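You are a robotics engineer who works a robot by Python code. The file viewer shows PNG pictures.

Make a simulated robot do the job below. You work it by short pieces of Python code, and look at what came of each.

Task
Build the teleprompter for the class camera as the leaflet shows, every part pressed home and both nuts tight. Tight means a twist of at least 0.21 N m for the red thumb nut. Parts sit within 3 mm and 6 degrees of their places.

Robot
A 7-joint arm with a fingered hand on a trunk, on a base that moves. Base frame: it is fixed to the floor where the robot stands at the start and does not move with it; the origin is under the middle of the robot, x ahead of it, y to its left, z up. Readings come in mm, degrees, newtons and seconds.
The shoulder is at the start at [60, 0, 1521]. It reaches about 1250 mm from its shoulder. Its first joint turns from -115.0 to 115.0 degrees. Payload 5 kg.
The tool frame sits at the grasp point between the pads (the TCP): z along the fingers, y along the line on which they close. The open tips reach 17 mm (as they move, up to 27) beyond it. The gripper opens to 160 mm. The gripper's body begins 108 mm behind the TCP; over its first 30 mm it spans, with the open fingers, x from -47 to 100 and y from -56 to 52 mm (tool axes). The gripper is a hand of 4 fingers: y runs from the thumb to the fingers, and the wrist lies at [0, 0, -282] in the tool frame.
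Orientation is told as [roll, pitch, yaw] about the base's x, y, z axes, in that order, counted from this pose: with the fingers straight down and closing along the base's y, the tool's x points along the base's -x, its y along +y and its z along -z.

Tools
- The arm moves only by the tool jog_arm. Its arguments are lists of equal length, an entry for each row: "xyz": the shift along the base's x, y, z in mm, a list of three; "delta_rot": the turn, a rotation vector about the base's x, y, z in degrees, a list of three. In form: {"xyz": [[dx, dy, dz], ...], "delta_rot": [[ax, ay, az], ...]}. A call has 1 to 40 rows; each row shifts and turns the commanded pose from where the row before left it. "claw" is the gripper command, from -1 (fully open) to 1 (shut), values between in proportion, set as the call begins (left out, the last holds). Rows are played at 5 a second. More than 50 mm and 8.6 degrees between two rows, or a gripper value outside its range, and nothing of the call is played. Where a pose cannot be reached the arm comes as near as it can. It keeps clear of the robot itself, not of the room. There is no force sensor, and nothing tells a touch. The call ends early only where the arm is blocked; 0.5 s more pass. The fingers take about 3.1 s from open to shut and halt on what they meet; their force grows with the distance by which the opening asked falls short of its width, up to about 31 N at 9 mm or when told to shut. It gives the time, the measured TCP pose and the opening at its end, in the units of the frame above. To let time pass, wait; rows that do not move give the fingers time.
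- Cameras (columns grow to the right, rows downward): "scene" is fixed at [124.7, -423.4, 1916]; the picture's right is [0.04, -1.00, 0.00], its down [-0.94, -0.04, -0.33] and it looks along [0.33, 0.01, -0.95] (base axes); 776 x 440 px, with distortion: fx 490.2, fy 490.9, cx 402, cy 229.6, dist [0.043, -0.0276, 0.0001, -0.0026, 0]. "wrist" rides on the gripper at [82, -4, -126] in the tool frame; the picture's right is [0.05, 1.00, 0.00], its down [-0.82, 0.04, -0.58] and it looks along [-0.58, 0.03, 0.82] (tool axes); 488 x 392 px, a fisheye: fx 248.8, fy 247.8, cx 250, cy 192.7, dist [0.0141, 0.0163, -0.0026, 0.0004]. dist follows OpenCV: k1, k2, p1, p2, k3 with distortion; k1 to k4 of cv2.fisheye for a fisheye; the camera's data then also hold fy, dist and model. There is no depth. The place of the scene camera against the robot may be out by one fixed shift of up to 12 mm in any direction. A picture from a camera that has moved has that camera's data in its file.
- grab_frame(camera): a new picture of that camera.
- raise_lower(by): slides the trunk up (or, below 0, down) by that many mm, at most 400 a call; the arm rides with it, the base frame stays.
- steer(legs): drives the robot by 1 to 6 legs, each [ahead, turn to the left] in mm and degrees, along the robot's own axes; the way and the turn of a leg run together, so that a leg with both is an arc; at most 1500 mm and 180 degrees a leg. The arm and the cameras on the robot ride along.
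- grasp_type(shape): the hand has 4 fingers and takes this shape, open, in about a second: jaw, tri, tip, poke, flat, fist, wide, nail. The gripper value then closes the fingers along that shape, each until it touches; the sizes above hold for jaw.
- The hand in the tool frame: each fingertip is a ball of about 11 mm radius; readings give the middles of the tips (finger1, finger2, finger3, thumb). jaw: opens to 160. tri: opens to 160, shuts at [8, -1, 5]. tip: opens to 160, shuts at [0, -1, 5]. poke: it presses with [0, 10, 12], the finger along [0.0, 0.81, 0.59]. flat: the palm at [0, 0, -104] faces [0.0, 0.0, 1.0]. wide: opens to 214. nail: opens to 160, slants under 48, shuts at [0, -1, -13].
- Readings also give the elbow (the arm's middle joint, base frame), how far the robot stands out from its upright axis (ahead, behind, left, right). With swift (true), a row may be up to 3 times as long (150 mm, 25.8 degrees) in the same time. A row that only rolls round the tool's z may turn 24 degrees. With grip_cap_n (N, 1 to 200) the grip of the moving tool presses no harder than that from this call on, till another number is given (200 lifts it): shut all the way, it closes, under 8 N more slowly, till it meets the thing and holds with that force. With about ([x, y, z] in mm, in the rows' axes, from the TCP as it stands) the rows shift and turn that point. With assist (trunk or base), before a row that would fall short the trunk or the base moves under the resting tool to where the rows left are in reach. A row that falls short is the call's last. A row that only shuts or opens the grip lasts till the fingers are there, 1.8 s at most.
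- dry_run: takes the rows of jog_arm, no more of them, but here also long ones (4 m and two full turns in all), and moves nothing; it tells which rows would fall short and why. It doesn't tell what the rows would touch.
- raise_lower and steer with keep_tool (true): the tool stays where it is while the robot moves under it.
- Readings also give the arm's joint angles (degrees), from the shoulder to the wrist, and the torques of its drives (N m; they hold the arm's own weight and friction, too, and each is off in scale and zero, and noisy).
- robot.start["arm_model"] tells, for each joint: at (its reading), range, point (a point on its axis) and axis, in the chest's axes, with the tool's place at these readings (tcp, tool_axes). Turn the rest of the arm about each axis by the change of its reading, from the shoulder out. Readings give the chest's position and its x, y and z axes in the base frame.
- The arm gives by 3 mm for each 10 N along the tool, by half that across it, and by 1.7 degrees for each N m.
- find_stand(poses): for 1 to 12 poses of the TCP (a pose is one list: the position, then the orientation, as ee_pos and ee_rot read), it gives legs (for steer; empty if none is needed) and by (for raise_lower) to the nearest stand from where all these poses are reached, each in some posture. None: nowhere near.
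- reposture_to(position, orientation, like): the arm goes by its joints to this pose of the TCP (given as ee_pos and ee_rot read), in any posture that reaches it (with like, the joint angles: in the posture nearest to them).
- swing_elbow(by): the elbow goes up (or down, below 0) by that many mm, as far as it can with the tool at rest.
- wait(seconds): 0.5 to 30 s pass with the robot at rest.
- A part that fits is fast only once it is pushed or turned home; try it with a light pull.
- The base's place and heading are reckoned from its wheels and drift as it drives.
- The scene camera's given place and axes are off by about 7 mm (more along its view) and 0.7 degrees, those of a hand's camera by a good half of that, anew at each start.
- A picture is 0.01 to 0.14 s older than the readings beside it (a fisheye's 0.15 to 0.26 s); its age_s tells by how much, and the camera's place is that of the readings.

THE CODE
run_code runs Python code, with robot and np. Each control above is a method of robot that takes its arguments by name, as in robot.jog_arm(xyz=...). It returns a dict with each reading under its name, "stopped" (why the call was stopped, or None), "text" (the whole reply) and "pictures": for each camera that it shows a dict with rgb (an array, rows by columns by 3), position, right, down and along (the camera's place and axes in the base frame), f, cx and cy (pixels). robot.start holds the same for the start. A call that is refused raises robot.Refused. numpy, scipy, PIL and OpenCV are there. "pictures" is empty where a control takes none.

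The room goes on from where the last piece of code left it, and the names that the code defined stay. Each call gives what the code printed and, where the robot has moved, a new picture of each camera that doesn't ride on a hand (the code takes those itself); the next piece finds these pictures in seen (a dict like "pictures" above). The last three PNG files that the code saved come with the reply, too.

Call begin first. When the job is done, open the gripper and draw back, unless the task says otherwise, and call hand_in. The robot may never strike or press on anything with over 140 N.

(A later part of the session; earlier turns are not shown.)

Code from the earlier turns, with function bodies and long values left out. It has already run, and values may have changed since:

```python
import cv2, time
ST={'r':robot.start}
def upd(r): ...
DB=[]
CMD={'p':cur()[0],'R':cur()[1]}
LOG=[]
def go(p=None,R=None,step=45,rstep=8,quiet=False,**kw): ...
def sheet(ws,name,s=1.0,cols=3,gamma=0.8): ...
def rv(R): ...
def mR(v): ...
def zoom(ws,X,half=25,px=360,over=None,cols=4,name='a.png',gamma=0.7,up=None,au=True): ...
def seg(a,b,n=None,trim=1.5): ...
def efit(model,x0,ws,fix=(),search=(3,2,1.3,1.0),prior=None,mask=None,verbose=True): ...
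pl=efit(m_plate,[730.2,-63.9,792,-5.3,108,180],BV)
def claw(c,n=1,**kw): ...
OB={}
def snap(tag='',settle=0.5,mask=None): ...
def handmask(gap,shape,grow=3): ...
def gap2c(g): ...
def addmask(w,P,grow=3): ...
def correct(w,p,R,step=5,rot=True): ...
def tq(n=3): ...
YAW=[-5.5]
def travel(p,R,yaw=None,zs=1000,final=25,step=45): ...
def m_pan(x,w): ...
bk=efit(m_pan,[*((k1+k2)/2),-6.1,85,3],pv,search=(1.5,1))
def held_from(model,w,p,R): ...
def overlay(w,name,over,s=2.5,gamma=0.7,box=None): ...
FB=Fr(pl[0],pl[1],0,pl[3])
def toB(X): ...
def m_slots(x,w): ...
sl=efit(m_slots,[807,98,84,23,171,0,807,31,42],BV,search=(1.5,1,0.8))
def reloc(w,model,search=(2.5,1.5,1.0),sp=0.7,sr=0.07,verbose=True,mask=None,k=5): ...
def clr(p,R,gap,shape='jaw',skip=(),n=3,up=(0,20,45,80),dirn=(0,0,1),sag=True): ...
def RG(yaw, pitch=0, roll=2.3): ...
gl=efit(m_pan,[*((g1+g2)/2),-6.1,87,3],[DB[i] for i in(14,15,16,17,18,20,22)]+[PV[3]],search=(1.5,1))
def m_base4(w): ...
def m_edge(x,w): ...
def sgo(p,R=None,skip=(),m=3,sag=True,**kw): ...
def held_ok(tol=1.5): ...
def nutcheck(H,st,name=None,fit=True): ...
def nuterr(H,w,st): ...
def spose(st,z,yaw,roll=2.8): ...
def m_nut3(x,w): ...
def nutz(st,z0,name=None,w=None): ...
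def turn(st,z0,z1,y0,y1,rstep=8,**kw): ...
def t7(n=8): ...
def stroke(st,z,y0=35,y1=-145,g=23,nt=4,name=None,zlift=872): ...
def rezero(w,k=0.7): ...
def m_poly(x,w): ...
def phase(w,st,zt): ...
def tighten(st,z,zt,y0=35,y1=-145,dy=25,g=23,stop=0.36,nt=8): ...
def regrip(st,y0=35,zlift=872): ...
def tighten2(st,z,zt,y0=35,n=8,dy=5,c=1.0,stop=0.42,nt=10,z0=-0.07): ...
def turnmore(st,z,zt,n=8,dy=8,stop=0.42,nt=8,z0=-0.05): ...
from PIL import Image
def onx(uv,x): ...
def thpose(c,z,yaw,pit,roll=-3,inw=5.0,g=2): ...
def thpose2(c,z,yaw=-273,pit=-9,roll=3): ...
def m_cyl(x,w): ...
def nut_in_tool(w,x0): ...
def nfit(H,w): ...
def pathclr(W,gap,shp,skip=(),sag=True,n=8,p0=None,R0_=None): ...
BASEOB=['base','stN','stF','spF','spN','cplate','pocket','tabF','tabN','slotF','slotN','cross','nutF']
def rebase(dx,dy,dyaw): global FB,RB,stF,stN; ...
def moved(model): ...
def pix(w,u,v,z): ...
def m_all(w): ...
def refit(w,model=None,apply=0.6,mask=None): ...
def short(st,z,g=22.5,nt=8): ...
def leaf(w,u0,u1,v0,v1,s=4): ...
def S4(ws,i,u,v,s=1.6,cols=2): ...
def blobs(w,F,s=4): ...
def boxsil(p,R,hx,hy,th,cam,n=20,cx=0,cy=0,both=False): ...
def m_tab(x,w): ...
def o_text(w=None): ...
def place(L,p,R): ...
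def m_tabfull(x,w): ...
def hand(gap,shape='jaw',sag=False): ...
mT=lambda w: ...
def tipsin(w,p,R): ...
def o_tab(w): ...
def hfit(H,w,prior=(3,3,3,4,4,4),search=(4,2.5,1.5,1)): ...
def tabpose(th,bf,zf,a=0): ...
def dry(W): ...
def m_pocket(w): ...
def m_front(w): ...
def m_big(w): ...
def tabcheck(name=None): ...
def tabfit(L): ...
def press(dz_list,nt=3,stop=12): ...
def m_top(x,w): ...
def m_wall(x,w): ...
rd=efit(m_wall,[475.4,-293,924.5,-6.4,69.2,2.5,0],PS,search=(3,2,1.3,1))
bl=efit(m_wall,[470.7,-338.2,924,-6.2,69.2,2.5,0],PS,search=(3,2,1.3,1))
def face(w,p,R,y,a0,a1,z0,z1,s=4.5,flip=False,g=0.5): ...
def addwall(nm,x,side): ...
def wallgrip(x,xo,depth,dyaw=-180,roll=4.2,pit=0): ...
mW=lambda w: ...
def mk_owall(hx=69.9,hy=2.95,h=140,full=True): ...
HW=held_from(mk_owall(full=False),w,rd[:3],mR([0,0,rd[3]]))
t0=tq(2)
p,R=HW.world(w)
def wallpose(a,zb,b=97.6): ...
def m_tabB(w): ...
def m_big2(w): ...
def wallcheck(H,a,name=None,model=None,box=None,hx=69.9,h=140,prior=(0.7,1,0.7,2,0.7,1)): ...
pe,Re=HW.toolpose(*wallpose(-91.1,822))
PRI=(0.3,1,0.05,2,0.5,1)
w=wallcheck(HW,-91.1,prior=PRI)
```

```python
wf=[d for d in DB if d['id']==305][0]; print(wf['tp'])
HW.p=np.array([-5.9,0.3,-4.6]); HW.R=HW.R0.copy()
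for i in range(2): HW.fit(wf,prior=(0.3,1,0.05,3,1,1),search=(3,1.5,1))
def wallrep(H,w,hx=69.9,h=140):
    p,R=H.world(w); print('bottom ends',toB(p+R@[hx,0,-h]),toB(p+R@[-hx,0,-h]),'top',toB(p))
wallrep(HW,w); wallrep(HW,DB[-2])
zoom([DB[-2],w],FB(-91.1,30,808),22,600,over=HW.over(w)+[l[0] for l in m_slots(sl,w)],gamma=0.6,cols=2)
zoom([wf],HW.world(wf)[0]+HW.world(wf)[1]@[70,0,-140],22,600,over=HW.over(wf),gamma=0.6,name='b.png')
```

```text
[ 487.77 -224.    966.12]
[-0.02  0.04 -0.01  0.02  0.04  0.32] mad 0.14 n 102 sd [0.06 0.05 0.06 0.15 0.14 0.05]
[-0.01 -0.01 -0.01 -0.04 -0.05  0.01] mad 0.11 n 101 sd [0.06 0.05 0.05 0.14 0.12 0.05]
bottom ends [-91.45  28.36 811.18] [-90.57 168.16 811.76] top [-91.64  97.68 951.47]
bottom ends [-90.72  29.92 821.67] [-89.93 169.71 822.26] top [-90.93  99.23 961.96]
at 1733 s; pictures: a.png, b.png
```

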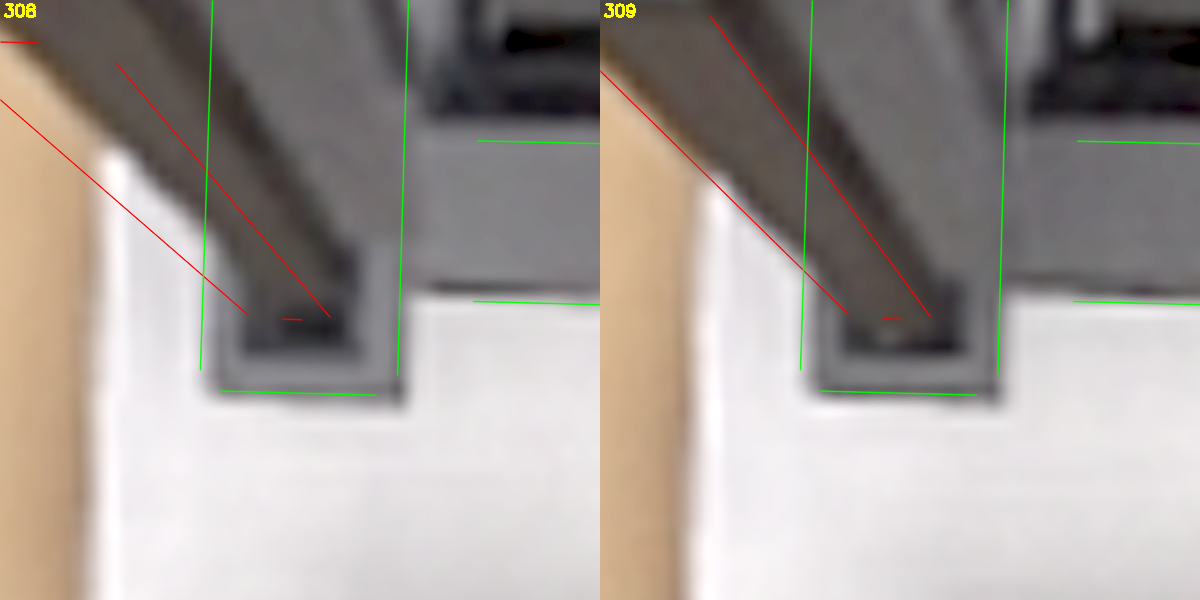

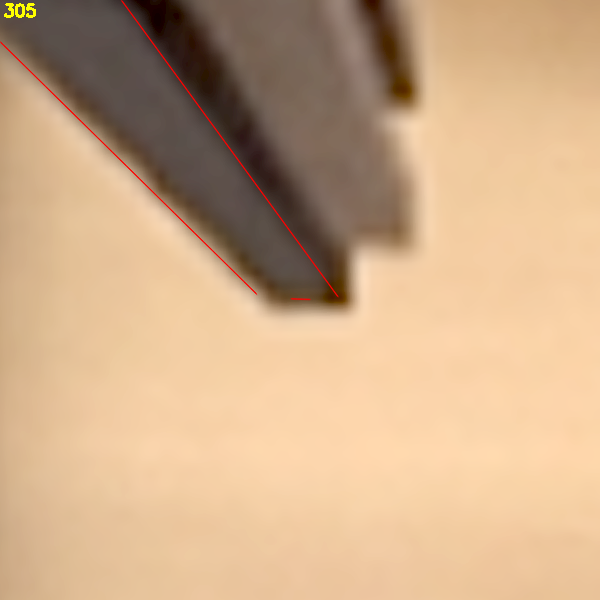

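```python
def wsnap(H,model=None,hx=69.9,h=140):
    w=snap(); p,R=H.world(w); addmask(w,[p+R@[x,y,z] for x in(-hx,hx) for y in(-8,8) for z in(0,-h)],2); reloc(w,model or m_big2); wallrep(H,w,hx,h); return w
press([-3,-3,-3],stop=4); w=wsnap(HW)
press([-3,-3,-2],stop=6); w=wsnap(HW)
overlay(w,'a.png',HW.over(w),gamma=0.55,s=3,box=(130,20,400,280))
```

```text
z 943.8 lag [-0.3  1.2  0.3] dtq [-1.44  0.84 -1.74  0.54]
z 940.3 lag [-1.1 -0.9 -0.2] dtq [-1.25  0.3  -0.85  1.16]
z 938.5 lag [-0.3 -0.4  1. ] dtq [-0.76 -0.72 -0.67  0.41]
reloc [ 0.27  0.17 -0.05  0.    0.01 -0.01] mad 0.16 n 294 true-cmd [ 0.52 -1.07  0.22] [-0.2   0.04  1.48]
bottom ends [-93.02  27.7  802.77] [-92.36 167.5  803.55] top [-92.17  96.82 943.16]
z 936.8 lag [0.7 0.  1.3] dtq [-1.48  0.57 -0.17 -0.34]
z 933.2 lag [ 0.9 -0.6  0.7] dtq [-1.15  0.22 -0.08 -0.76]
z 929.5 lag [ 1.2 -0.4 -1. ] dtq [-1.78  0.91  0.27  0.33]
reloc [ 0.54  0.41 -0.51  0.    0.   -0.  ] mad 0.15 n 290 true-cmd [ 1.15 -0.97 -0.85] [-0.12  0.05  1.44]
bottom ends [-92.48  28.03 793.61] [-91.72 167.83 794.59] top [-91.54  96.95 934.1 ]
at 1751 s; pictures: scene, a.png
```

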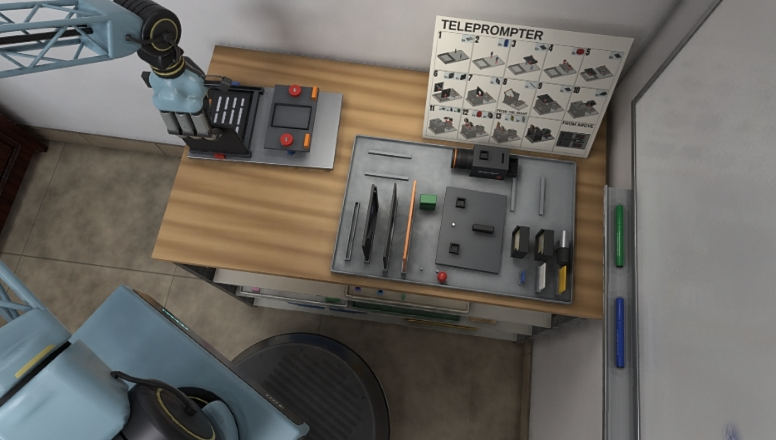

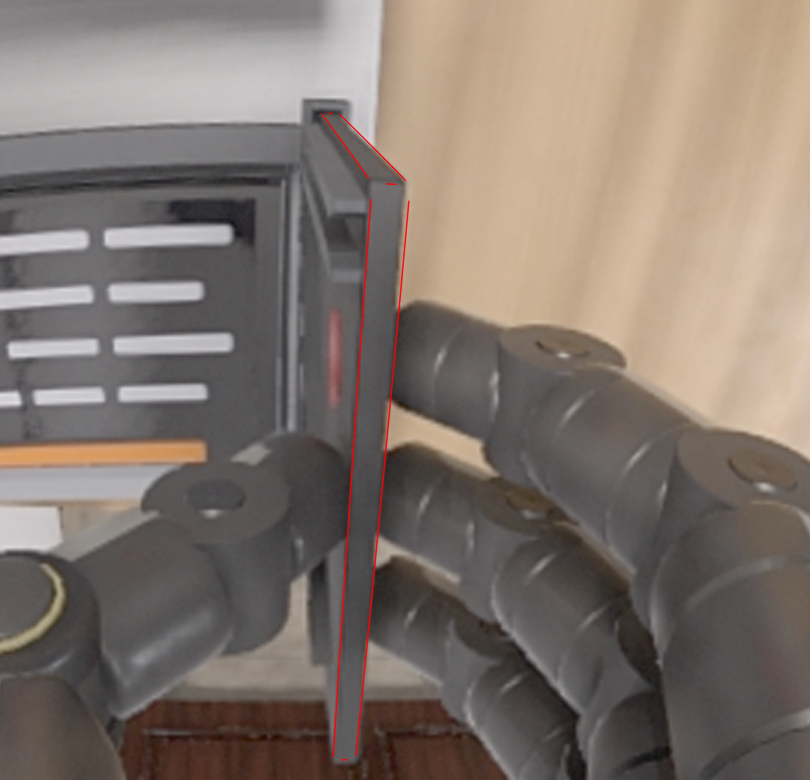

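```python
tA=tq(3); press([-2,-2,-2,-2],stop=10); w=wsnap(HW); mk=w['mask']; w['mask']=handmask(w['gap'],'jaw',0); HW.model=mk_owall(full=False); HW.fit(w,prior=(1,1,2,2,1,1)); print(HW.p); wallrep(HW,w)
lag=(w['tp']-w['cmd_p'])[2]; go(CMD['p']+[0,0,lag],step=2,quiet=True); print('released',ST['r']['ee_pos'],tq(3)-tA)
press([1,1,1]); w=wsnap(HW); w['mask']=handmask(w['gap'],'jaw',0); HW.fit(w,prior=(1,1,2,2,1,1)); print(HW.p); wallrep(HW,w)
```

```text
z 930.5 lag [0.4 2.  2.9] dtq [1.37 1.48 0.2  1.33]
z 930.4 lag [0.4 1.9 4.8] dtq [2.08 2.79 1.96 2.08]
z 930.1 lag [0.6 1.9 6.5] dtq [1.81 5.21 2.42 1.8 ]
z 930.0 lag [0.5 1.9 8.4] dtq [1.87 6.62 3.83 3.22]
reloc [ 0.31  0.09 -0.56  0.    0.   -0.  ] mad 0.14 n 292 true-cmd [ 1.68 -0.    6.2 ] [-0.22 -0.05  1.48]
bottom ends [-91.7   28.82 792.76] [-91.06 168.62 793.52] top [-91.09  97.95 933.14]
[-0.1   0.05 -0.5  -0.74 -0.58 -0.  ] mad 0.10 n 99 sd [0.11 0.06 0.37 0.23 0.23 0.06]
[-6.03  0.38 -5.13]
bottom ends [-93.58  30.34 792.6 ] [-92.77 170.12 794.76] top [-91.08  98.05 933.65]
released [667.0, 35.4, 930.3] [ 1.45  1.67 -0.53  3.59 -0.57  0.1  -0.17]
z 930.4 lag [ 0.   0.  -0.9] dtq [ 0.77 -0.57 -0.45  0.92]
z 930.5 lag [ 0.   0.  -1.8] dtq [-0.36 -1.37 -1.06 -0.57]
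z 930.7 lag [-0.1  0.  -2.6] dtq [ 0.32 -3.75 -1.74 -0.64]
reloc [ 0.42  0.6  -1.14 -0.    0.    0.01] mad 0.17 n 292 true-cmd [ 1.6   0.03 -2.18] [-0.23  0.11  1.41]
bottom ends [-94.12  30.3  793.45] [-93.14 170.09 795.55] top [-91.14  98.08 934.46]
[-0.02 -0.21  0.36  0.02 -0.1  -0.02] mad 0.14 n 102 sd [0.13 0.06 0.42 0.27 0.27 0.08]
[-6.05  0.17 -4.77]
bottom ends [-93.9   30.57 792.95] [-92.93 170.35 795.29] top [-90.98  98.1  934.08]
at 1772 s; pictures: scene
```

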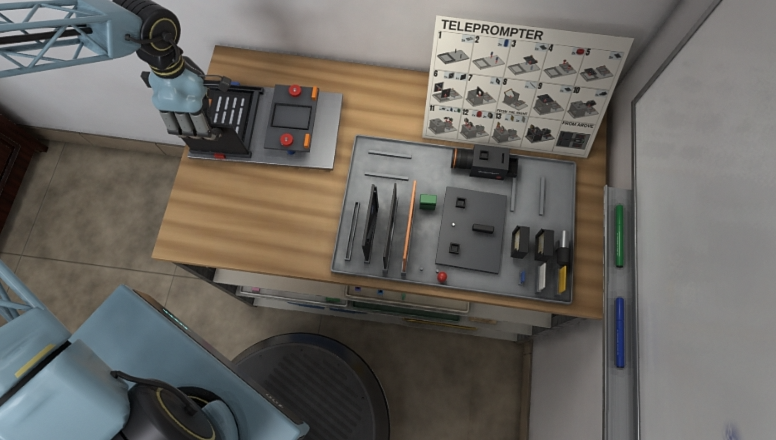

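```python
go(CMD['p']+[0,0,-2.2],step=2,quiet=True); claw(gap2c(24),2); upd(robot.wait(seconds=0.5)); go(CMD['p']+[0,0,45],step=10,quiet=True)
w=snap(); reloc(w,m_big2); rezero(w)
def m_wallB(x,w): return place(mk_owall(full=False)({'position':None}),FB(x[0],x[1],x[2]),mR([0,0,pl[3]-90+x[3]])@mR([x[4],0,0]))
rdB=efit(m_wallB,[-91.1,97.8,935,0,0],[w],prior=(2,2,1,1,1))
def addwallB(nm,a,side):
    x=[*FB(a,97.7,935),pl[3]-90]; addwall(nm,x,side)
    for k in(nm,nm+'rail',nm+'slant'): BASEOB.append(k)
addwallB('redB',-91.1,1)
overlay(w,'a.png',[l[0] for l in m_wallB(rdB,w)],gamma=0.55)
pg,Rg=wallgrip(bl,5,12,roll=5.5); print(clr(pg,Rg,16,'jaw',n=4,sag=False,skip=('blue',)))
claw(gap2c(16),1)
travel(pg+[0,0,45],Rg,yaw=bl[3]-180,zs=985,final=12)
mW=lambda w:m_wall(bl,w)+m_pan(gl,w)+m_pan(bk,w)
w=snap(); reloc(w,mW,sp=1.2); correct(w,pg+[0,0,28],Rg,step=6); w=snap(); reloc(w,mW,sp=1.2)
print(tipsin(w,bl[:3],mR([0,0,bl[3]])))
overlay(w,'b.png',[l[0] for l in mW(w)],gamma=0.55,s=2)
```

```text
reloc [-0.17  0.28  0.34  0.   -0.   -0.01] mad 0.19 n 352 true-cmd [ 0.47 -1.04  0.53] [-0.31  0.1   1.41]
[-90.73  96.78 936.07   0.06   1.53] mad 0.20 n 96 sd [0.06 0.22 0.3  0.07 0.15]
[(10.0, 'back'), (10.3, 'bluerail'), (10.3, 'blueslant'), (36.8, 'glass')]
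t 1782.7 pos [476.7, -339.8, 963.9] rot [5.4, 0.1, 174.8] gap 16.9 stop None q [-40.4, 37.8, -34.1, 130.0, 44.9, 21.5, 30.1] elb [371.4, -109.5, 1646.4]
reloc [ 0.56  1.27 -0.82  0.   -0.    0.  ] mad 0.11 n 84 true-cmd [ 0.75  0.63 -0.22] [ 0.13 -0.01  1.14]
reloc [ 0.41  0.51 -0.25 -0.   -0.   -0.  ] mad 0.12 n 90 true-cmd [ 1.02  0.19 -0.2 ] [ 0.32 -0.05  1.29]
[[ 35.97 -19.79  17.24]
 [  5.67 -19.62  16.7 ]
 [-24.33 -20.04  17.33]
 [  5.47  20.52  15.19]]
at 1785 s; pictures: scene, a.png, b.png
```

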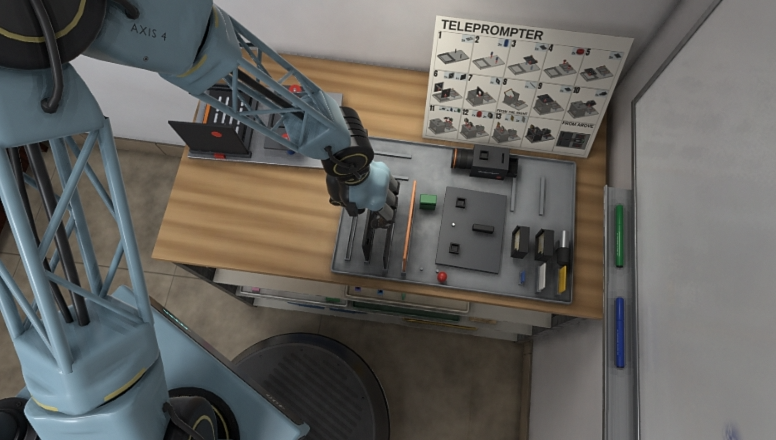

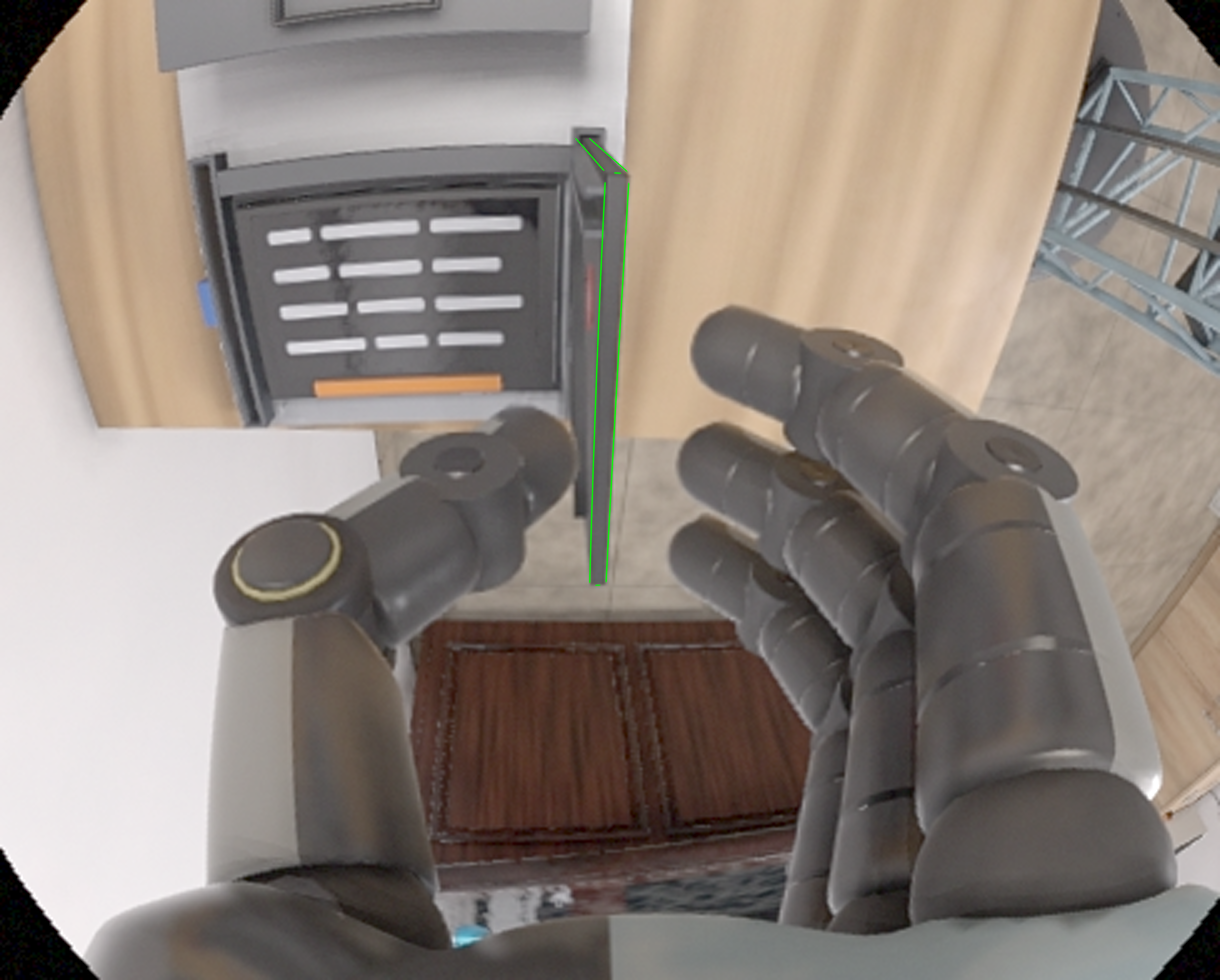

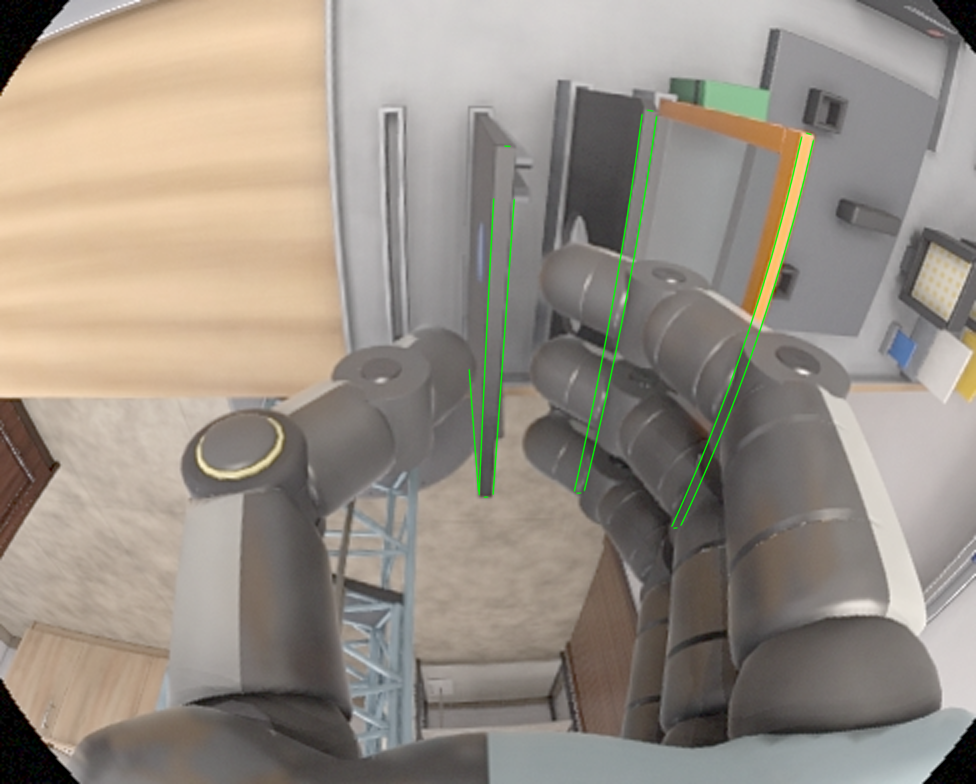

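```python
correct(w,pg,Rg,step=5); w=snap(); reloc(w,mW,sp=1.2); print(tipsin(w,bl[:3],mR([0,0,bl[3]])))
HW=held_from(mk_owall(full=False),w,bl[:3],mR([0,0,bl[3]])); HW.R0=HW.R.copy()
claw(1,2); upd(robot.wait(seconds=0.6)); w=snap(); w['mask']=handmask(w['gap'],'jaw',0); hfit(HW,w,prior=(1,2,0.3,2,1,2),search=(3,2,1.2))
go(CMD['p']+[0,0,10],step=2.5,quiet=True); go(CMD['p']+[0,0,32],step=6,quiet=True); go(CMD['p']+[14,125,5],step=18,quiet=True)
HW.model=mk_owall(); wf=snap(); wf['mask']=handmask(wf['gap'],'jaw',0); hfit(HW,wf,prior=(0.3,1,0.1,3,1,1),search=(6,4,2,1.2))
for k in('blue','bluerail','blueslant'): OB.pop(k,None)
p,R=HW.world(wf); print('world rot',rv(R@mR([0,0,bl[3]]).T))
overlay(wf,'a.png',HW.over(wf),gamma=0.55,s=3,box=(130,20,400,280))
zoom([wf],p+R@[70,0,-140],22,600,over=HW.over(wf),gamma=0.6,name='b.png')
```

```text
reloc [ 0.66  0.19 -0.68  0.   -0.    0.  ] mad 0.13 n 91 true-cmd [ 0.23 -0.32 -0.17] [-0.07  0.03  1.31]
[[ 34.87 -20.07 -10.57]
 [  4.57 -19.84 -11.09]
 [-25.42 -20.19 -10.44]
 [  4.46  20.28 -13.03]]
t 1789.4 gap 3.2 H.p [-4.7   0.81 -7.01] H.rot [-0.18 -0.43  0.28] tips in part [ 34.74  -9.93 -11.73   5.03  -8.88 -11.75 -25.36 -10.17 -11.94   5.29  14.17 -11.34]
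t 1794.5 gap 3.2 H.p [-4.35  0.92 -7.66] H.rot [ 0.82 -0.12  0.33] tips in part [ 34.33 -10.09 -12.41   4.82 -10.12 -11.95 -25.77 -10.35 -12.28   4.18  12.33 -11.98]
world rot [ 1.28 -0.11 -0.38]
at 1794 s; pictures: scene, a.png, b.png
```

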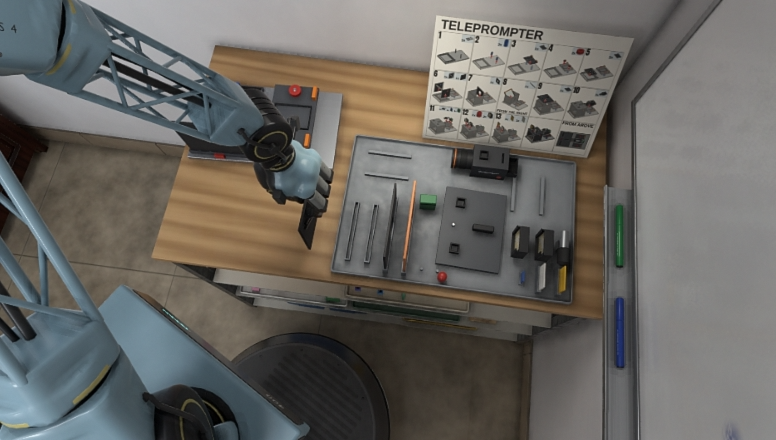

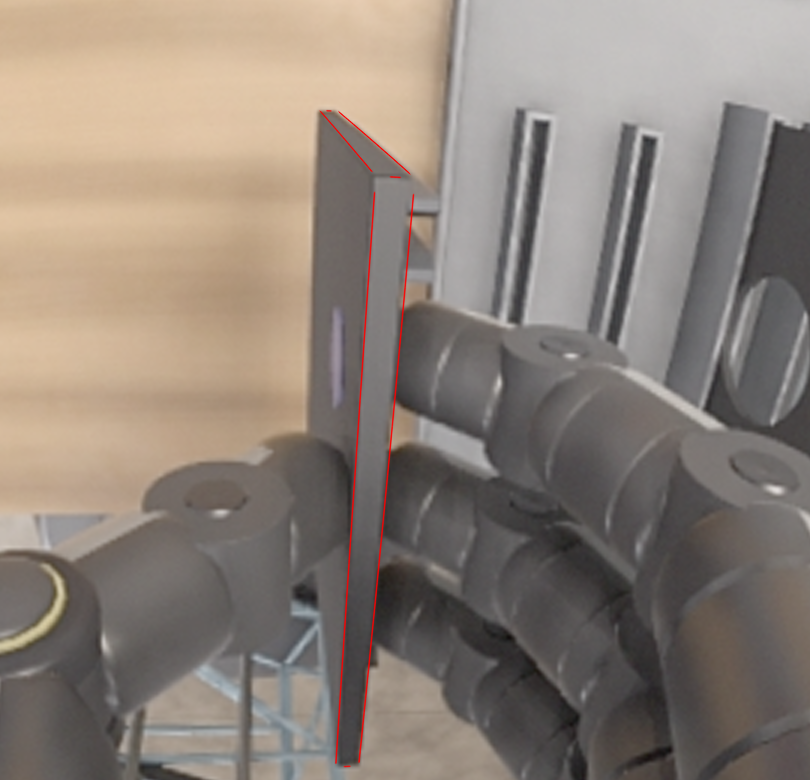

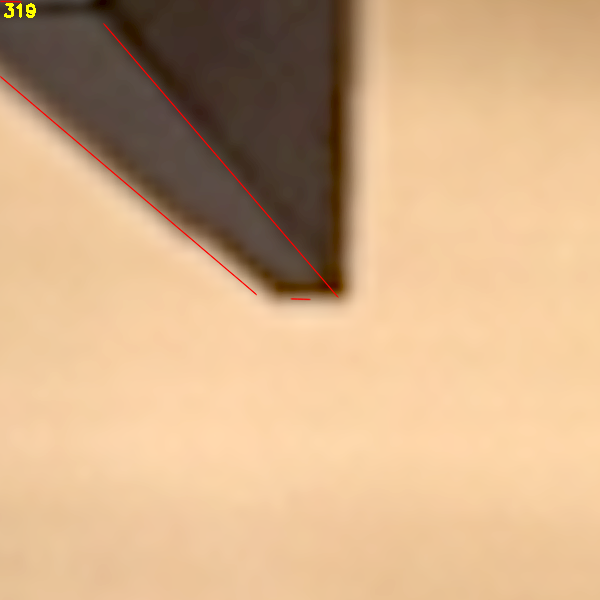

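```python
HW.R=HW.R@mR([0.29,0,0])
pe,Re=HW.toolpose(*wallpose(91.4,822))
go([520,-200,1090],step=25,quiet=True); go([700,-80,1090],mR([0,0,-45])@CMD['R'],step=28,rstep=6,quiet=True); go([pe[0],pe[1],1090],Re,step=28,rstep=6,quiet=True); go(pe+[0,0,25],Re,step=20,quiet=True); YAW[0]=pl[3]-270
def m_big3(w):
    return [seg(FB(107.3,-178,pl[2]),FB(107.3,178,pl[2]),40)]+m_base4(w)[:4]+m_slots(sl,w)[:4]+m_slots(sl,w)[8:]+m_tabB(w)+m_front(w)[:1]
w=wsnap(HW,m_big3); correct(w,*HW.toolpose(*wallpose(91.4,822)),step=6); w=wsnap(HW,m_big3)
correct(w,*HW.toolpose(*wallpose(91.4,811.5)),step=3); w=wsnap(HW,m_big3)
overlay(w,'a.png',HW.over(w)+[l[0] for l in m_big3(w)],gamma=0.55,s=2)
zoom([w],FB(91.4,30,808),22,600,over=HW.over(w)+[l[0] for l in m_slots(sl,w)],gamma=0.6,name='b.png')
```

```text
RESYNC stopped in row 2: the arm was blocked; the commanded pose is now the measured one
t 1798.9 pos [701.7, -78.3, 1087.1] rot [5.8, 0.0, 126.5] gap 3.2 stop stopped in row 2: the arm was blocked; the commanded pose is now the measured one q [-78.3, 51.5, -58.8, 97.7, 43.9, 63.3, 113.9] elb [356.7, 133.9, 1566.8]
Traceback (most recent call last):
  File "code189", line 3, in <module>
    go([520,-200,1090],step=25,quiet=True); go([700,-80,1090],mR([0,0,-45])@CMD['R'],step=28,rstep=6,quiet=True); go([pe[0],pe[1],1090],Re,step=28,rstep=6,quiet=True); go(pe+[0,0,25],Re,step=20,quiet=True); YAW[0]=pl[3]-270
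                                                                                                                  ~~^^^^^^^^^^^^^^^^^^^^^^^^^^^^^^^^^^^^^^^^^^^^^^^^^^
  File "code34", line 23, in go
    if r['stopped']: raise RuntimeError('stopped: '+str(r['stopped']))
                     ^^^^^^^^^^^^^^^^^^^^^^^^^^^^^^^^^^^^^^^^^^^^^^^^^
RuntimeError: stopped: stopped in row 2: the arm was blocked; the commanded pose is now the measured one
at 1799 s; pictures: scene
```

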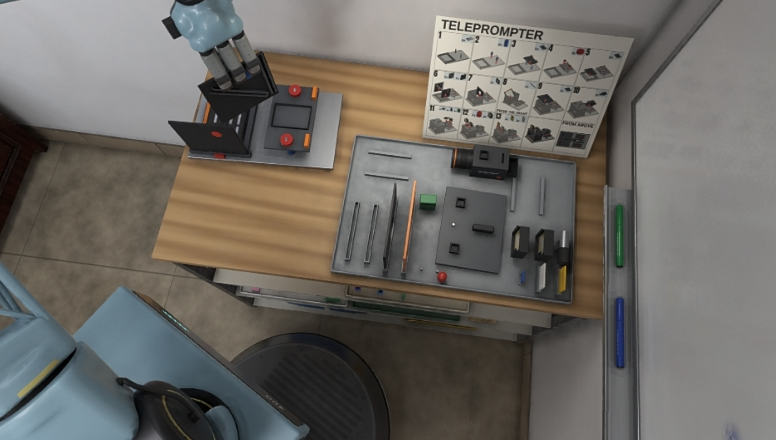

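```python
print(ST['r']['text']); print(tq(3)); w=snap()
for l in LOG[-4:]: print(l[0],l[2])
print(robot.start['arm_model'])
overlay(w,'a.png',HW.over(w),gamma=0.7,s=2)
```

```text
time: 1798.9
ee_pos: [701.7, -78.3, 1087.1]
ee_rot: [5.8, 0.0, 126.5]
finger_gap: 3.2
shape: jaw
fingertips: [[29.9, 9.7, 5.9], [0.8, 9.4, 6.1], [-30.2, 9.6, 5.7], [-0.1, -12.7, 2.8]]
joint angles: [-78.3, 51.5, -58.8, 97.7, 43.9, 63.3, 113.9]
joint torques: [1.44, -40.99, -12.33, -22.1, -0.31, 0.2, -0.02]
elbow: [356.7, 133.9, 1566.8]
joints allow a turn about the tool's z of: [70.0, -360.0]
trunk travel left (down, up): [-627.0, 363.0]
robot x, y, heading: [-9.8, -81.8, -34.7]
stands out: [693.0, 310.0, 505.0, 350.0]
chest position: [-14.0, -82.2, 1271.8]
chest axes: [[0.8197, -0.5728, 0.0013], [0.5728, 0.8197, 0.0007], [-0.0014, 0.0002, 1.0]]
stopped in row 2: the arm was blocked; the commanded pose is now the measured one
[  2.91 -39.52 -13.01 -19.72  -0.19   0.13   0.03]
[ 488.29 -213.89  965.33] [ 488.1 -215.3  964.8]
[ 520. -200. 1090.] [ 521.1 -201.7 1092. ]
[ 700.  -80. 1090.] [ 697.4  -80.2 1090.3]
[ 701.7  -78.3 1087.1] [ 701.7  -78.3 1087.1]
{'at': [105.84, 61.17, 32.18, 93.16, -46.66, 39.93, -139.88], 'range': [[-112.0, 112.0], [-18.0, 155.0], [-147.0, 147.0], [2.0, 147.0], [-164.0, 164.0], [-115.0, 115.0], [-172.0, 172.0]], 'point': [[60.0, 0.4, -99.9], [60.0, 0.4, 0.1], [24.2, -125.8, 72.3], [-42.1, -443.5, 208.9], [9.6, -553.5, 114.9], [139.1, -707.4, -125.4], [139.1, -707.4, -195.4]], 'axis': [[0.0, -0.0003, -1.0], [0.962, -0.273, 0.0001], [-0.2392, -0.8426, 0.4824], [0.8843, 0.0161, 0.4666], [0.4135, -0.491, -0.7668], [0.7646, 0.6445, -0.0004], [-0.0002, -0.0003, -1.0]], 'slides': [False, False, False, False, False, False, False], 'tcp': [139.1, -707.5, -407.1], 'tool_axes':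 [[-1.0, -0.0001, 0.0002], [-0.0001, 1.0, -0.0003], [-0.0002, -0.0003, -1.0]]}
at 1801 s; pictures: scene, a.png
```

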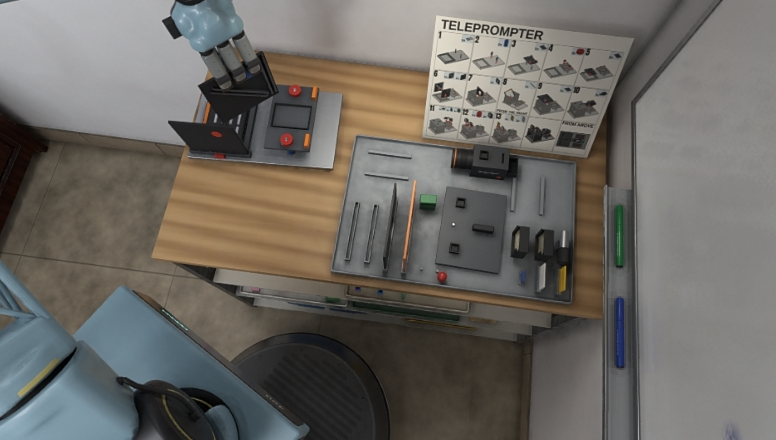

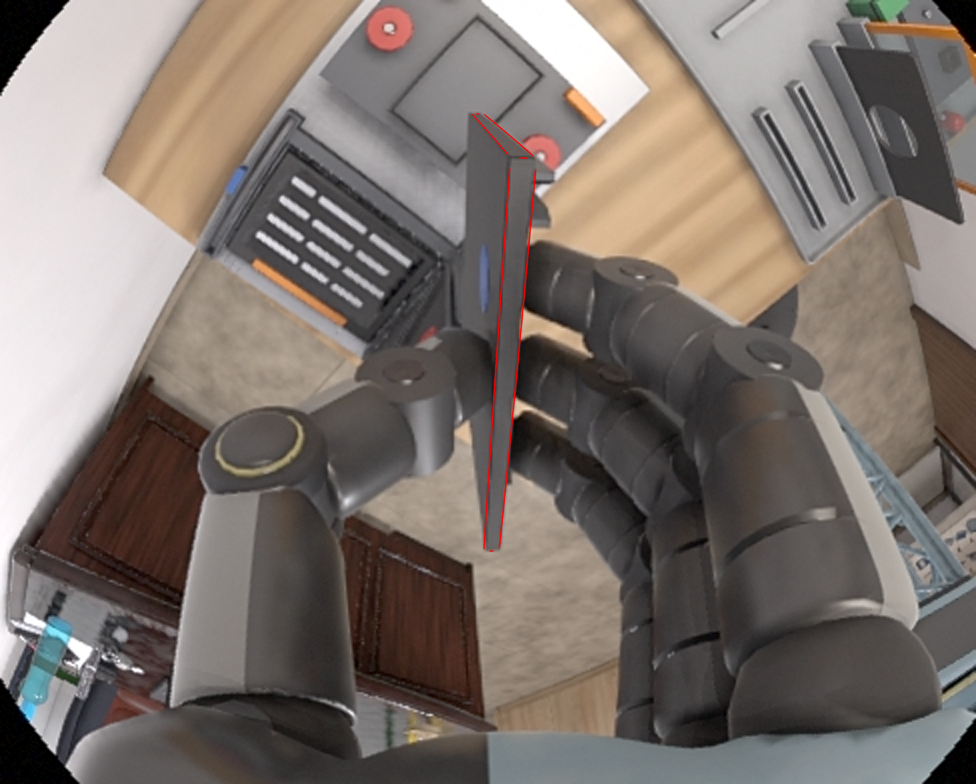

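```python
for uv in [(150,380),(472,563),(476,700)]: print(uv,pix(w,uv[0]/2,uv[1]/2,0),pix(w,uv[0]/2,uv[1]/2,100))
ids=[266,268,288,307,314]; ws=[[d for d in DB if d['id']==i][0] for i in ids]
sheet(ws+[w],'a.png',s=1.2,cols=3,gamma=0.7)
```

```text
(150, 380) [1053.7 1103.3    0. ] [1029.64 1000.69  100.  ]
(472, 563) [-371.4  1237.88    0.  ] [-277.33 1124.12  100.  ]
(476, 700) [-1491.53  2667.53     0.  ] [-1304.61  2435.26   100.  ]
at 1801 s; pictures: a.png
```

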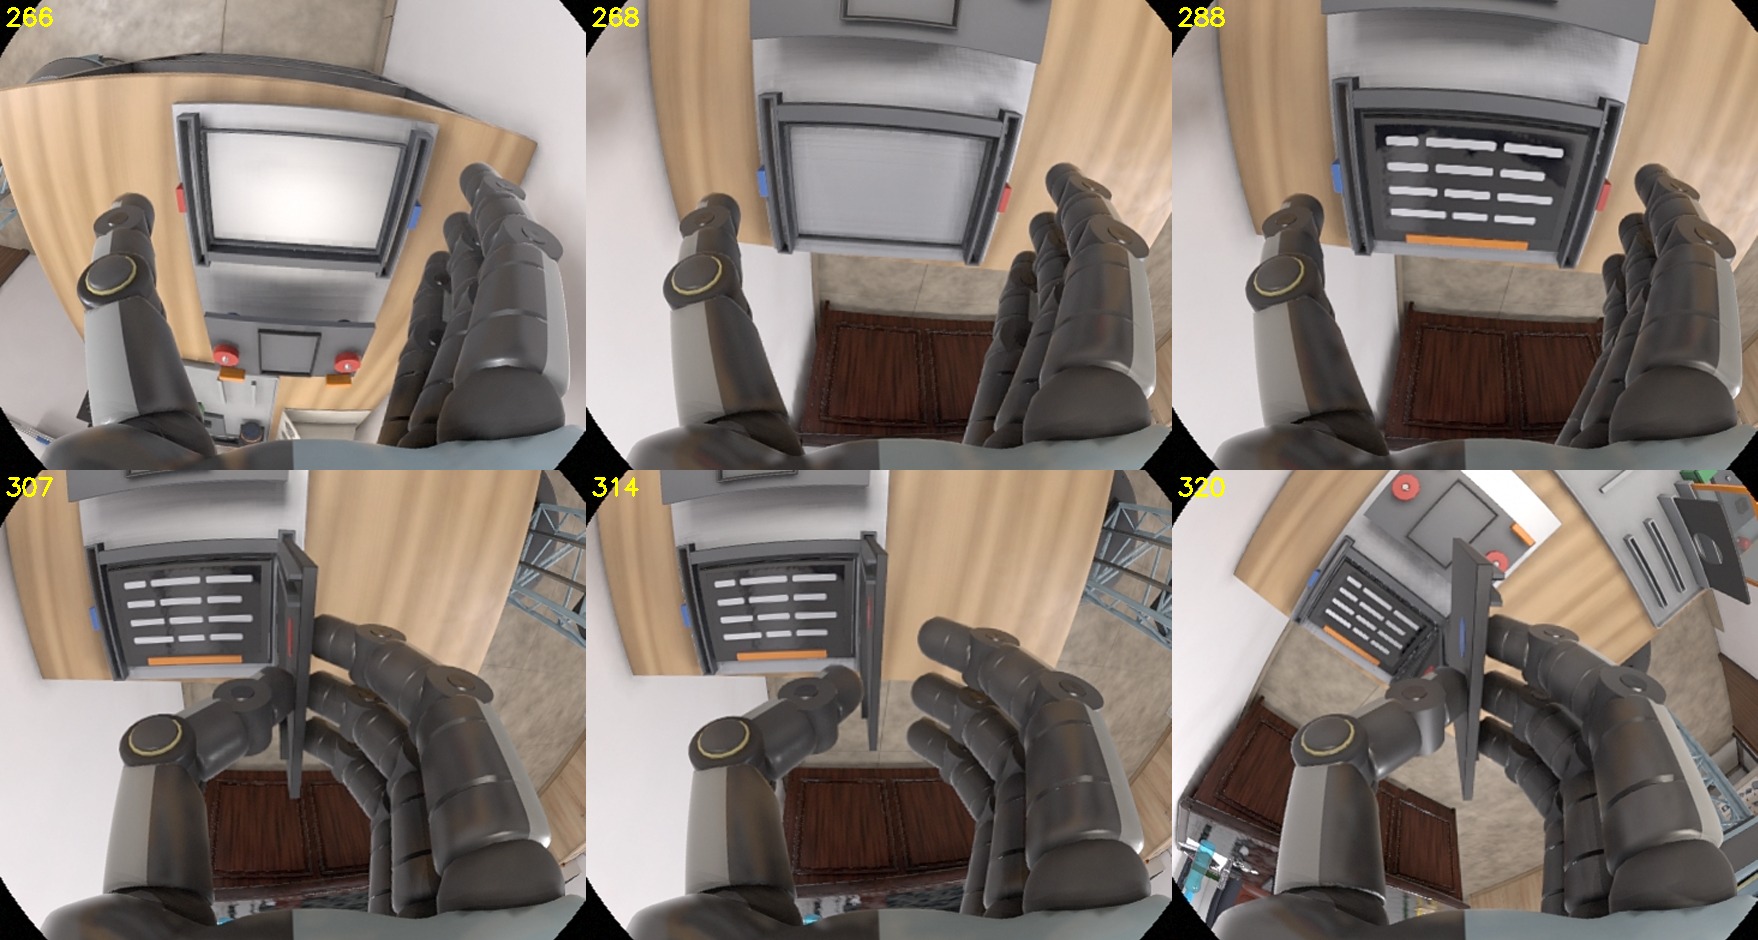

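```python
print(dry([([pe[0],pe[1],1090],Re),(pe,Re)]))
c=CMD['p'].copy(); Rc=CMD['R']; d=rv(Re@Rc.T)
for t in(0.15,0.4,0.7,1.0):
    go(c+(np.array([pe[0],pe[1],1088])-c)*t,mR(d*t)@Rc,step=12,rstep=3)
YAW[0]=pl[3]-270
```

```text
every row is in reach
fingertips at the last pose, as now bent (base frame): [[838.0, -4.0, 949.0], [840.0, 26.0, 949.0], [841.0, 56.0, 949.0], [863.0, 25.0, 949.0]]
RESYNC stopped in row 3: the arm was blocked; the commanded pose is now the measured one
t 1801.8 pos [703.1, -74.9, 1081.1] rot [6.7, -0.7, 124.5] gap 3.2 stop stopped in row 3: the arm was blocked; the commanded pose is now the measured one q [-77.9, 52.4, -58.6, 96.8, 44.0, 64.6, 116.1] elb [362.7, 134.8, 1559.9]
Traceback (most recent call last):
  File "code192", line 4, in <module>
    go(c+(np.array([pe[0],pe[1],1088])-c)*t,mR(d*t)@Rc,step=12,rstep=3)
    ~~^^^^^^^^^^^^^^^^^^^^^^^^^^^^^^^^^^^^^^^^^^^^^^^^^^^^^^^^^^^^^^^^^
  File "code34", line 23, in go
    if r['stopped']: raise RuntimeError('stopped: '+str(r['stopped']))
                     ^^^^^^^^^^^^^^^^^^^^^^^^^^^^^^^^^^^^^^^^^^^^^^^^^
RuntimeError: stopped: stopped in row 3: the arm was blocked; the commanded pose is now the measured one
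at 1802 s; pictures: scene
```

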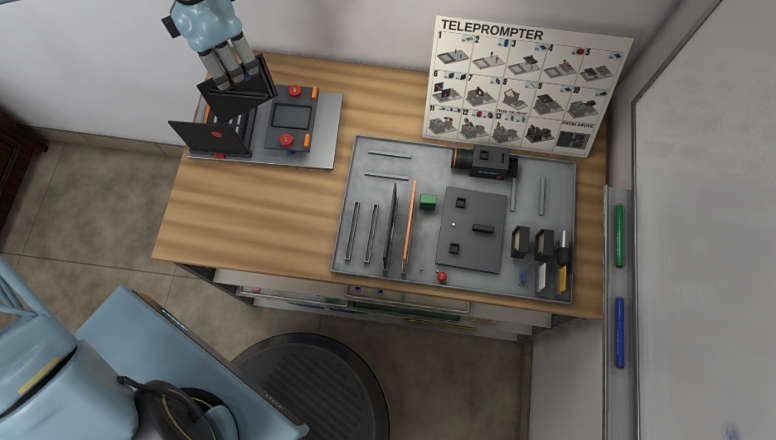

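```python
print(ST['r']['text'])
go(CMD['p']+[-35,-22,2],step=10)
sheet([DB[i] for i in (4,5,6,7)],'a.png',s=1.6,cols=2,gamma=0.7)
```

```text
time: 1801.8
ee_pos: [703.1, -74.9, 1081.1]
ee_rot: [6.7, -0.7, 124.5]
finger_gap: 3.2
shape: jaw
fingertips: [[29.9, 9.7, 5.9], [0.8, 9.4, 6.1], [-30.2, 9.6, 5.7], [-0.1, -12.7, 2.8]]
joint angles: [-77.9, 52.4, -58.6, 96.8, 44.0, 64.6, 116.1]
joint torques: [2.62, -43.35, -13.52, -22.39, -0.37, 0.31, -0.05]
elbow: [362.7, 134.8, 1559.9]
joints allow a turn about the tool's z of: [70.0, -360.0]
trunk travel left (down, up): [-627.0, 363.0]
robot x, y, heading: [-9.7, -81.8, -34.7]
stands out: [694.0, 310.0, 511.0, 350.0]
chest position: [-11.1, -81.5, 1273.3]
chest axes: [[0.8199, -0.5726, 0.0004], [0.5726, 0.8199, -0.0005], [-0.0001, 0.0007, 1.0]]
stopped in row 3: the arm was blocked; the commanded pose is now the measured one
t 1803.9 pos [667.8, -99.2, 1084.8] rot [6.7, -0.6, 124.5] gap 3.2 stop None q [-78.8, 49.4, -59.5, 102.9, 43.1, 61.5, 113.0] elb [346.3, 129.9, 1580.9]
at 1804 s; pictures: scene, a.png
```

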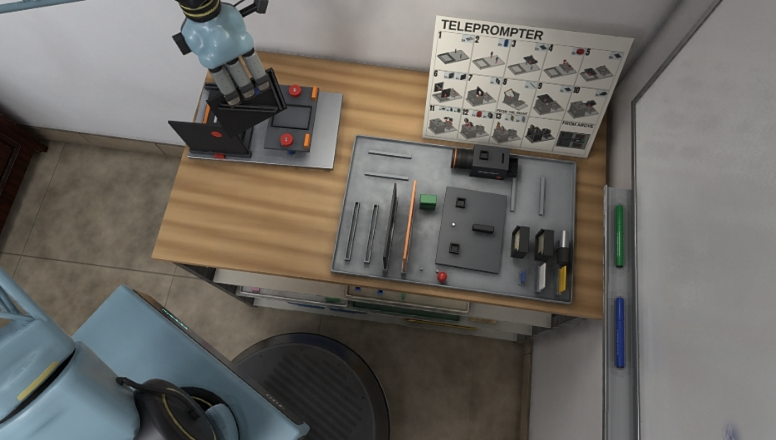

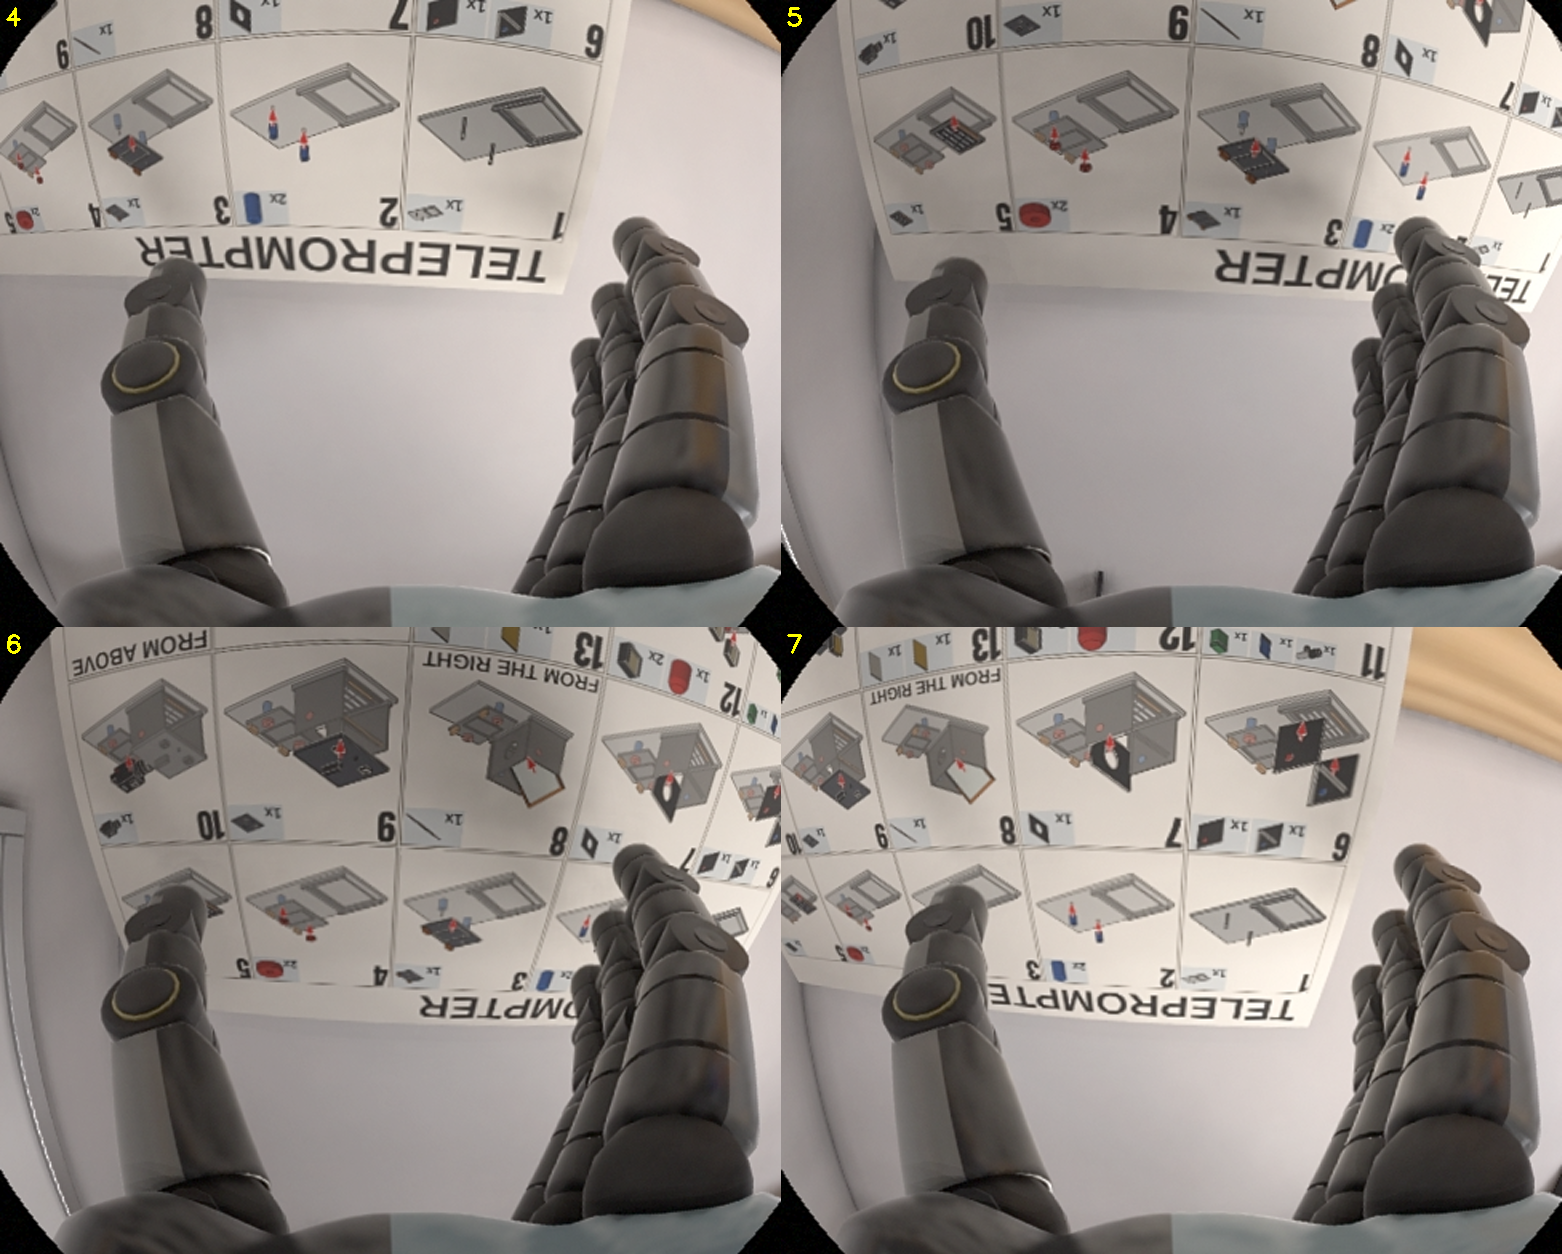

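```python
YAW[0]=-235.5
go([560,-190,1095],step=15,quiet=True)
R1=RG(-6,-70,0)
print(dry([([540,-220,1120],RG(-120,0,4)),([540,-220,1130],RG(-6,0,4)),([580,-200,1200],R1),([580,-420,1200],R1)]))
```

```text
would fall short: row 3, 4 (row 3: joint 4 at its end (1 is at the shoulder); short by 29.0 mm and 26.0 degrees; another posture of the arm reaches the last pose; with assist the robot looks for a place from which the rows are in reach)
fingertips at the last pose, as now bent (base frame): [[577.0, -411.0, 1172.0], [587.0, -413.0, 1200.0], [598.0, -414.0, 1228.0], [582.0, -435.0, 1201.0]]
at 1806 s; pictures: scene
```

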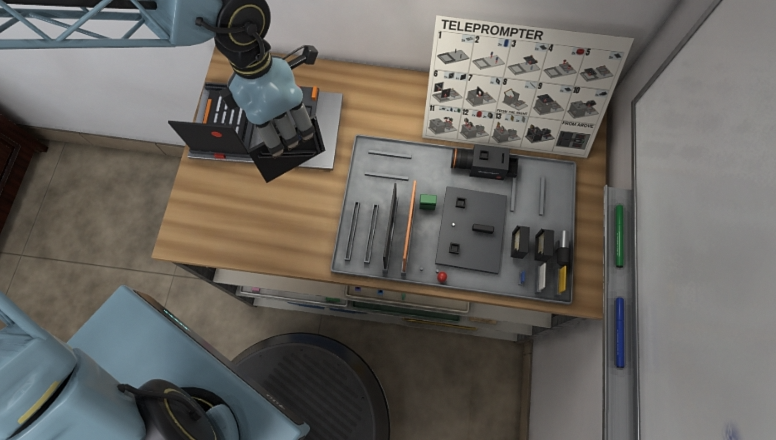

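```python
print(pix([d for d in DB if d['id']==265][0],460/1.6,443/1.6,783),pix([d for d in DB if d['id']==265][0],250/1.6,432/1.6,783))
A=[([540,-220,1110],RG(-120,0,4)),([540,-280,1110],RG(-6,0,4))]
for p,R in [([660,-300,1130],RG(-6,-65,0)),([620,-330,1130],RG(30,-65,0)),([600,-380,1150],RG(40,-70,0)),([640,-480,1180],RG(15,-70,0)),([600,-250,1100],RG(45,-65,0))]:
    print(p,dry(A+[(p,R)]).splitlines()[0])
```

```text
[989.22 109.96 783.  ] [ 985.33 -108.21  783.  ]
[660, -300, 1130] every row is in reach
[620, -330, 1130] every row is in reach
[600, -380, 1150] every row is in reach
[640, -480, 1180] every row is in reach
[600, -250, 1100] every row is in reach
at 1806 s; pictures: scene
```

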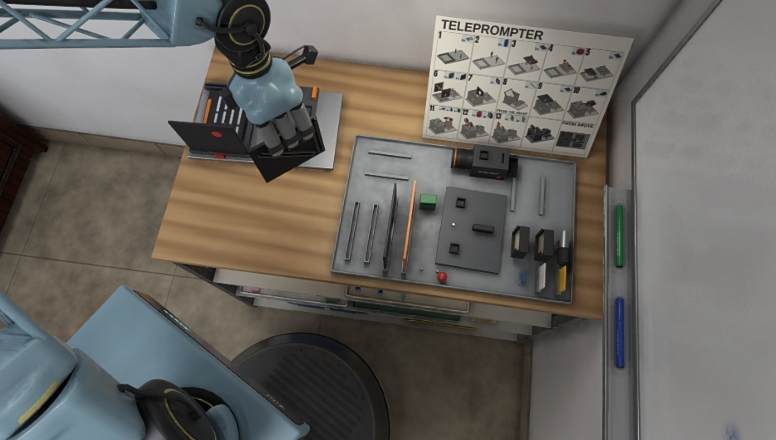

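```python
for p,R in A: go(p,R,step=20,rstep=6,quiet=True)
SH=[]
for p,R in [([660,-300,1130],RG(-6,-65,0)),([600,-250,1110],RG(35,-68,0)),([640,-480,1180],RG(15,-72,0))]:
    go(p,R,step=20,rstep=5); SH.append(snap())
for w in SH: w['rgbr']=w['rgb']
Image.fromarray(np.hstack([cv2.resize((255*(w['rgb']/255.)**0.7).astype(np.uint8),None,fx=1.25,fy=1.25,interpolation=cv2.INTER_CUBIC) for w in SH])).save('a.png')
```

```text
t 1819.2 pos [661.2, -300.9, 1129.9] rot [0.5, -64.6, -6.8] gap 3.4 stop None q [43.1, 51.6, 64.4, 140.9, 6.8, -48.4, -142.3] elb [157.0, -503.6, 1566.1]
t 1822.7 pos [602.4, -250.5, 1111.6] rot [0.7, -67.7, 34.1] gap 3.4 stop None q [63.2, 75.0, 74.0, 134.3, -31.2, 0.9, -149.0] elb [6.5, -603.1, 1389.7]
t 1826.1 pos [641.6, -480.6, 1180.8] rot [0.2, -71.8, 14.7] gap 3.5 stop None q [71.7, 75.7, 79.9, 120.2, -30.4, 4.2, -143.0] elb [-61.2, -593.1, 1392.2]
at 1827 s; pictures: scene, a.png
```

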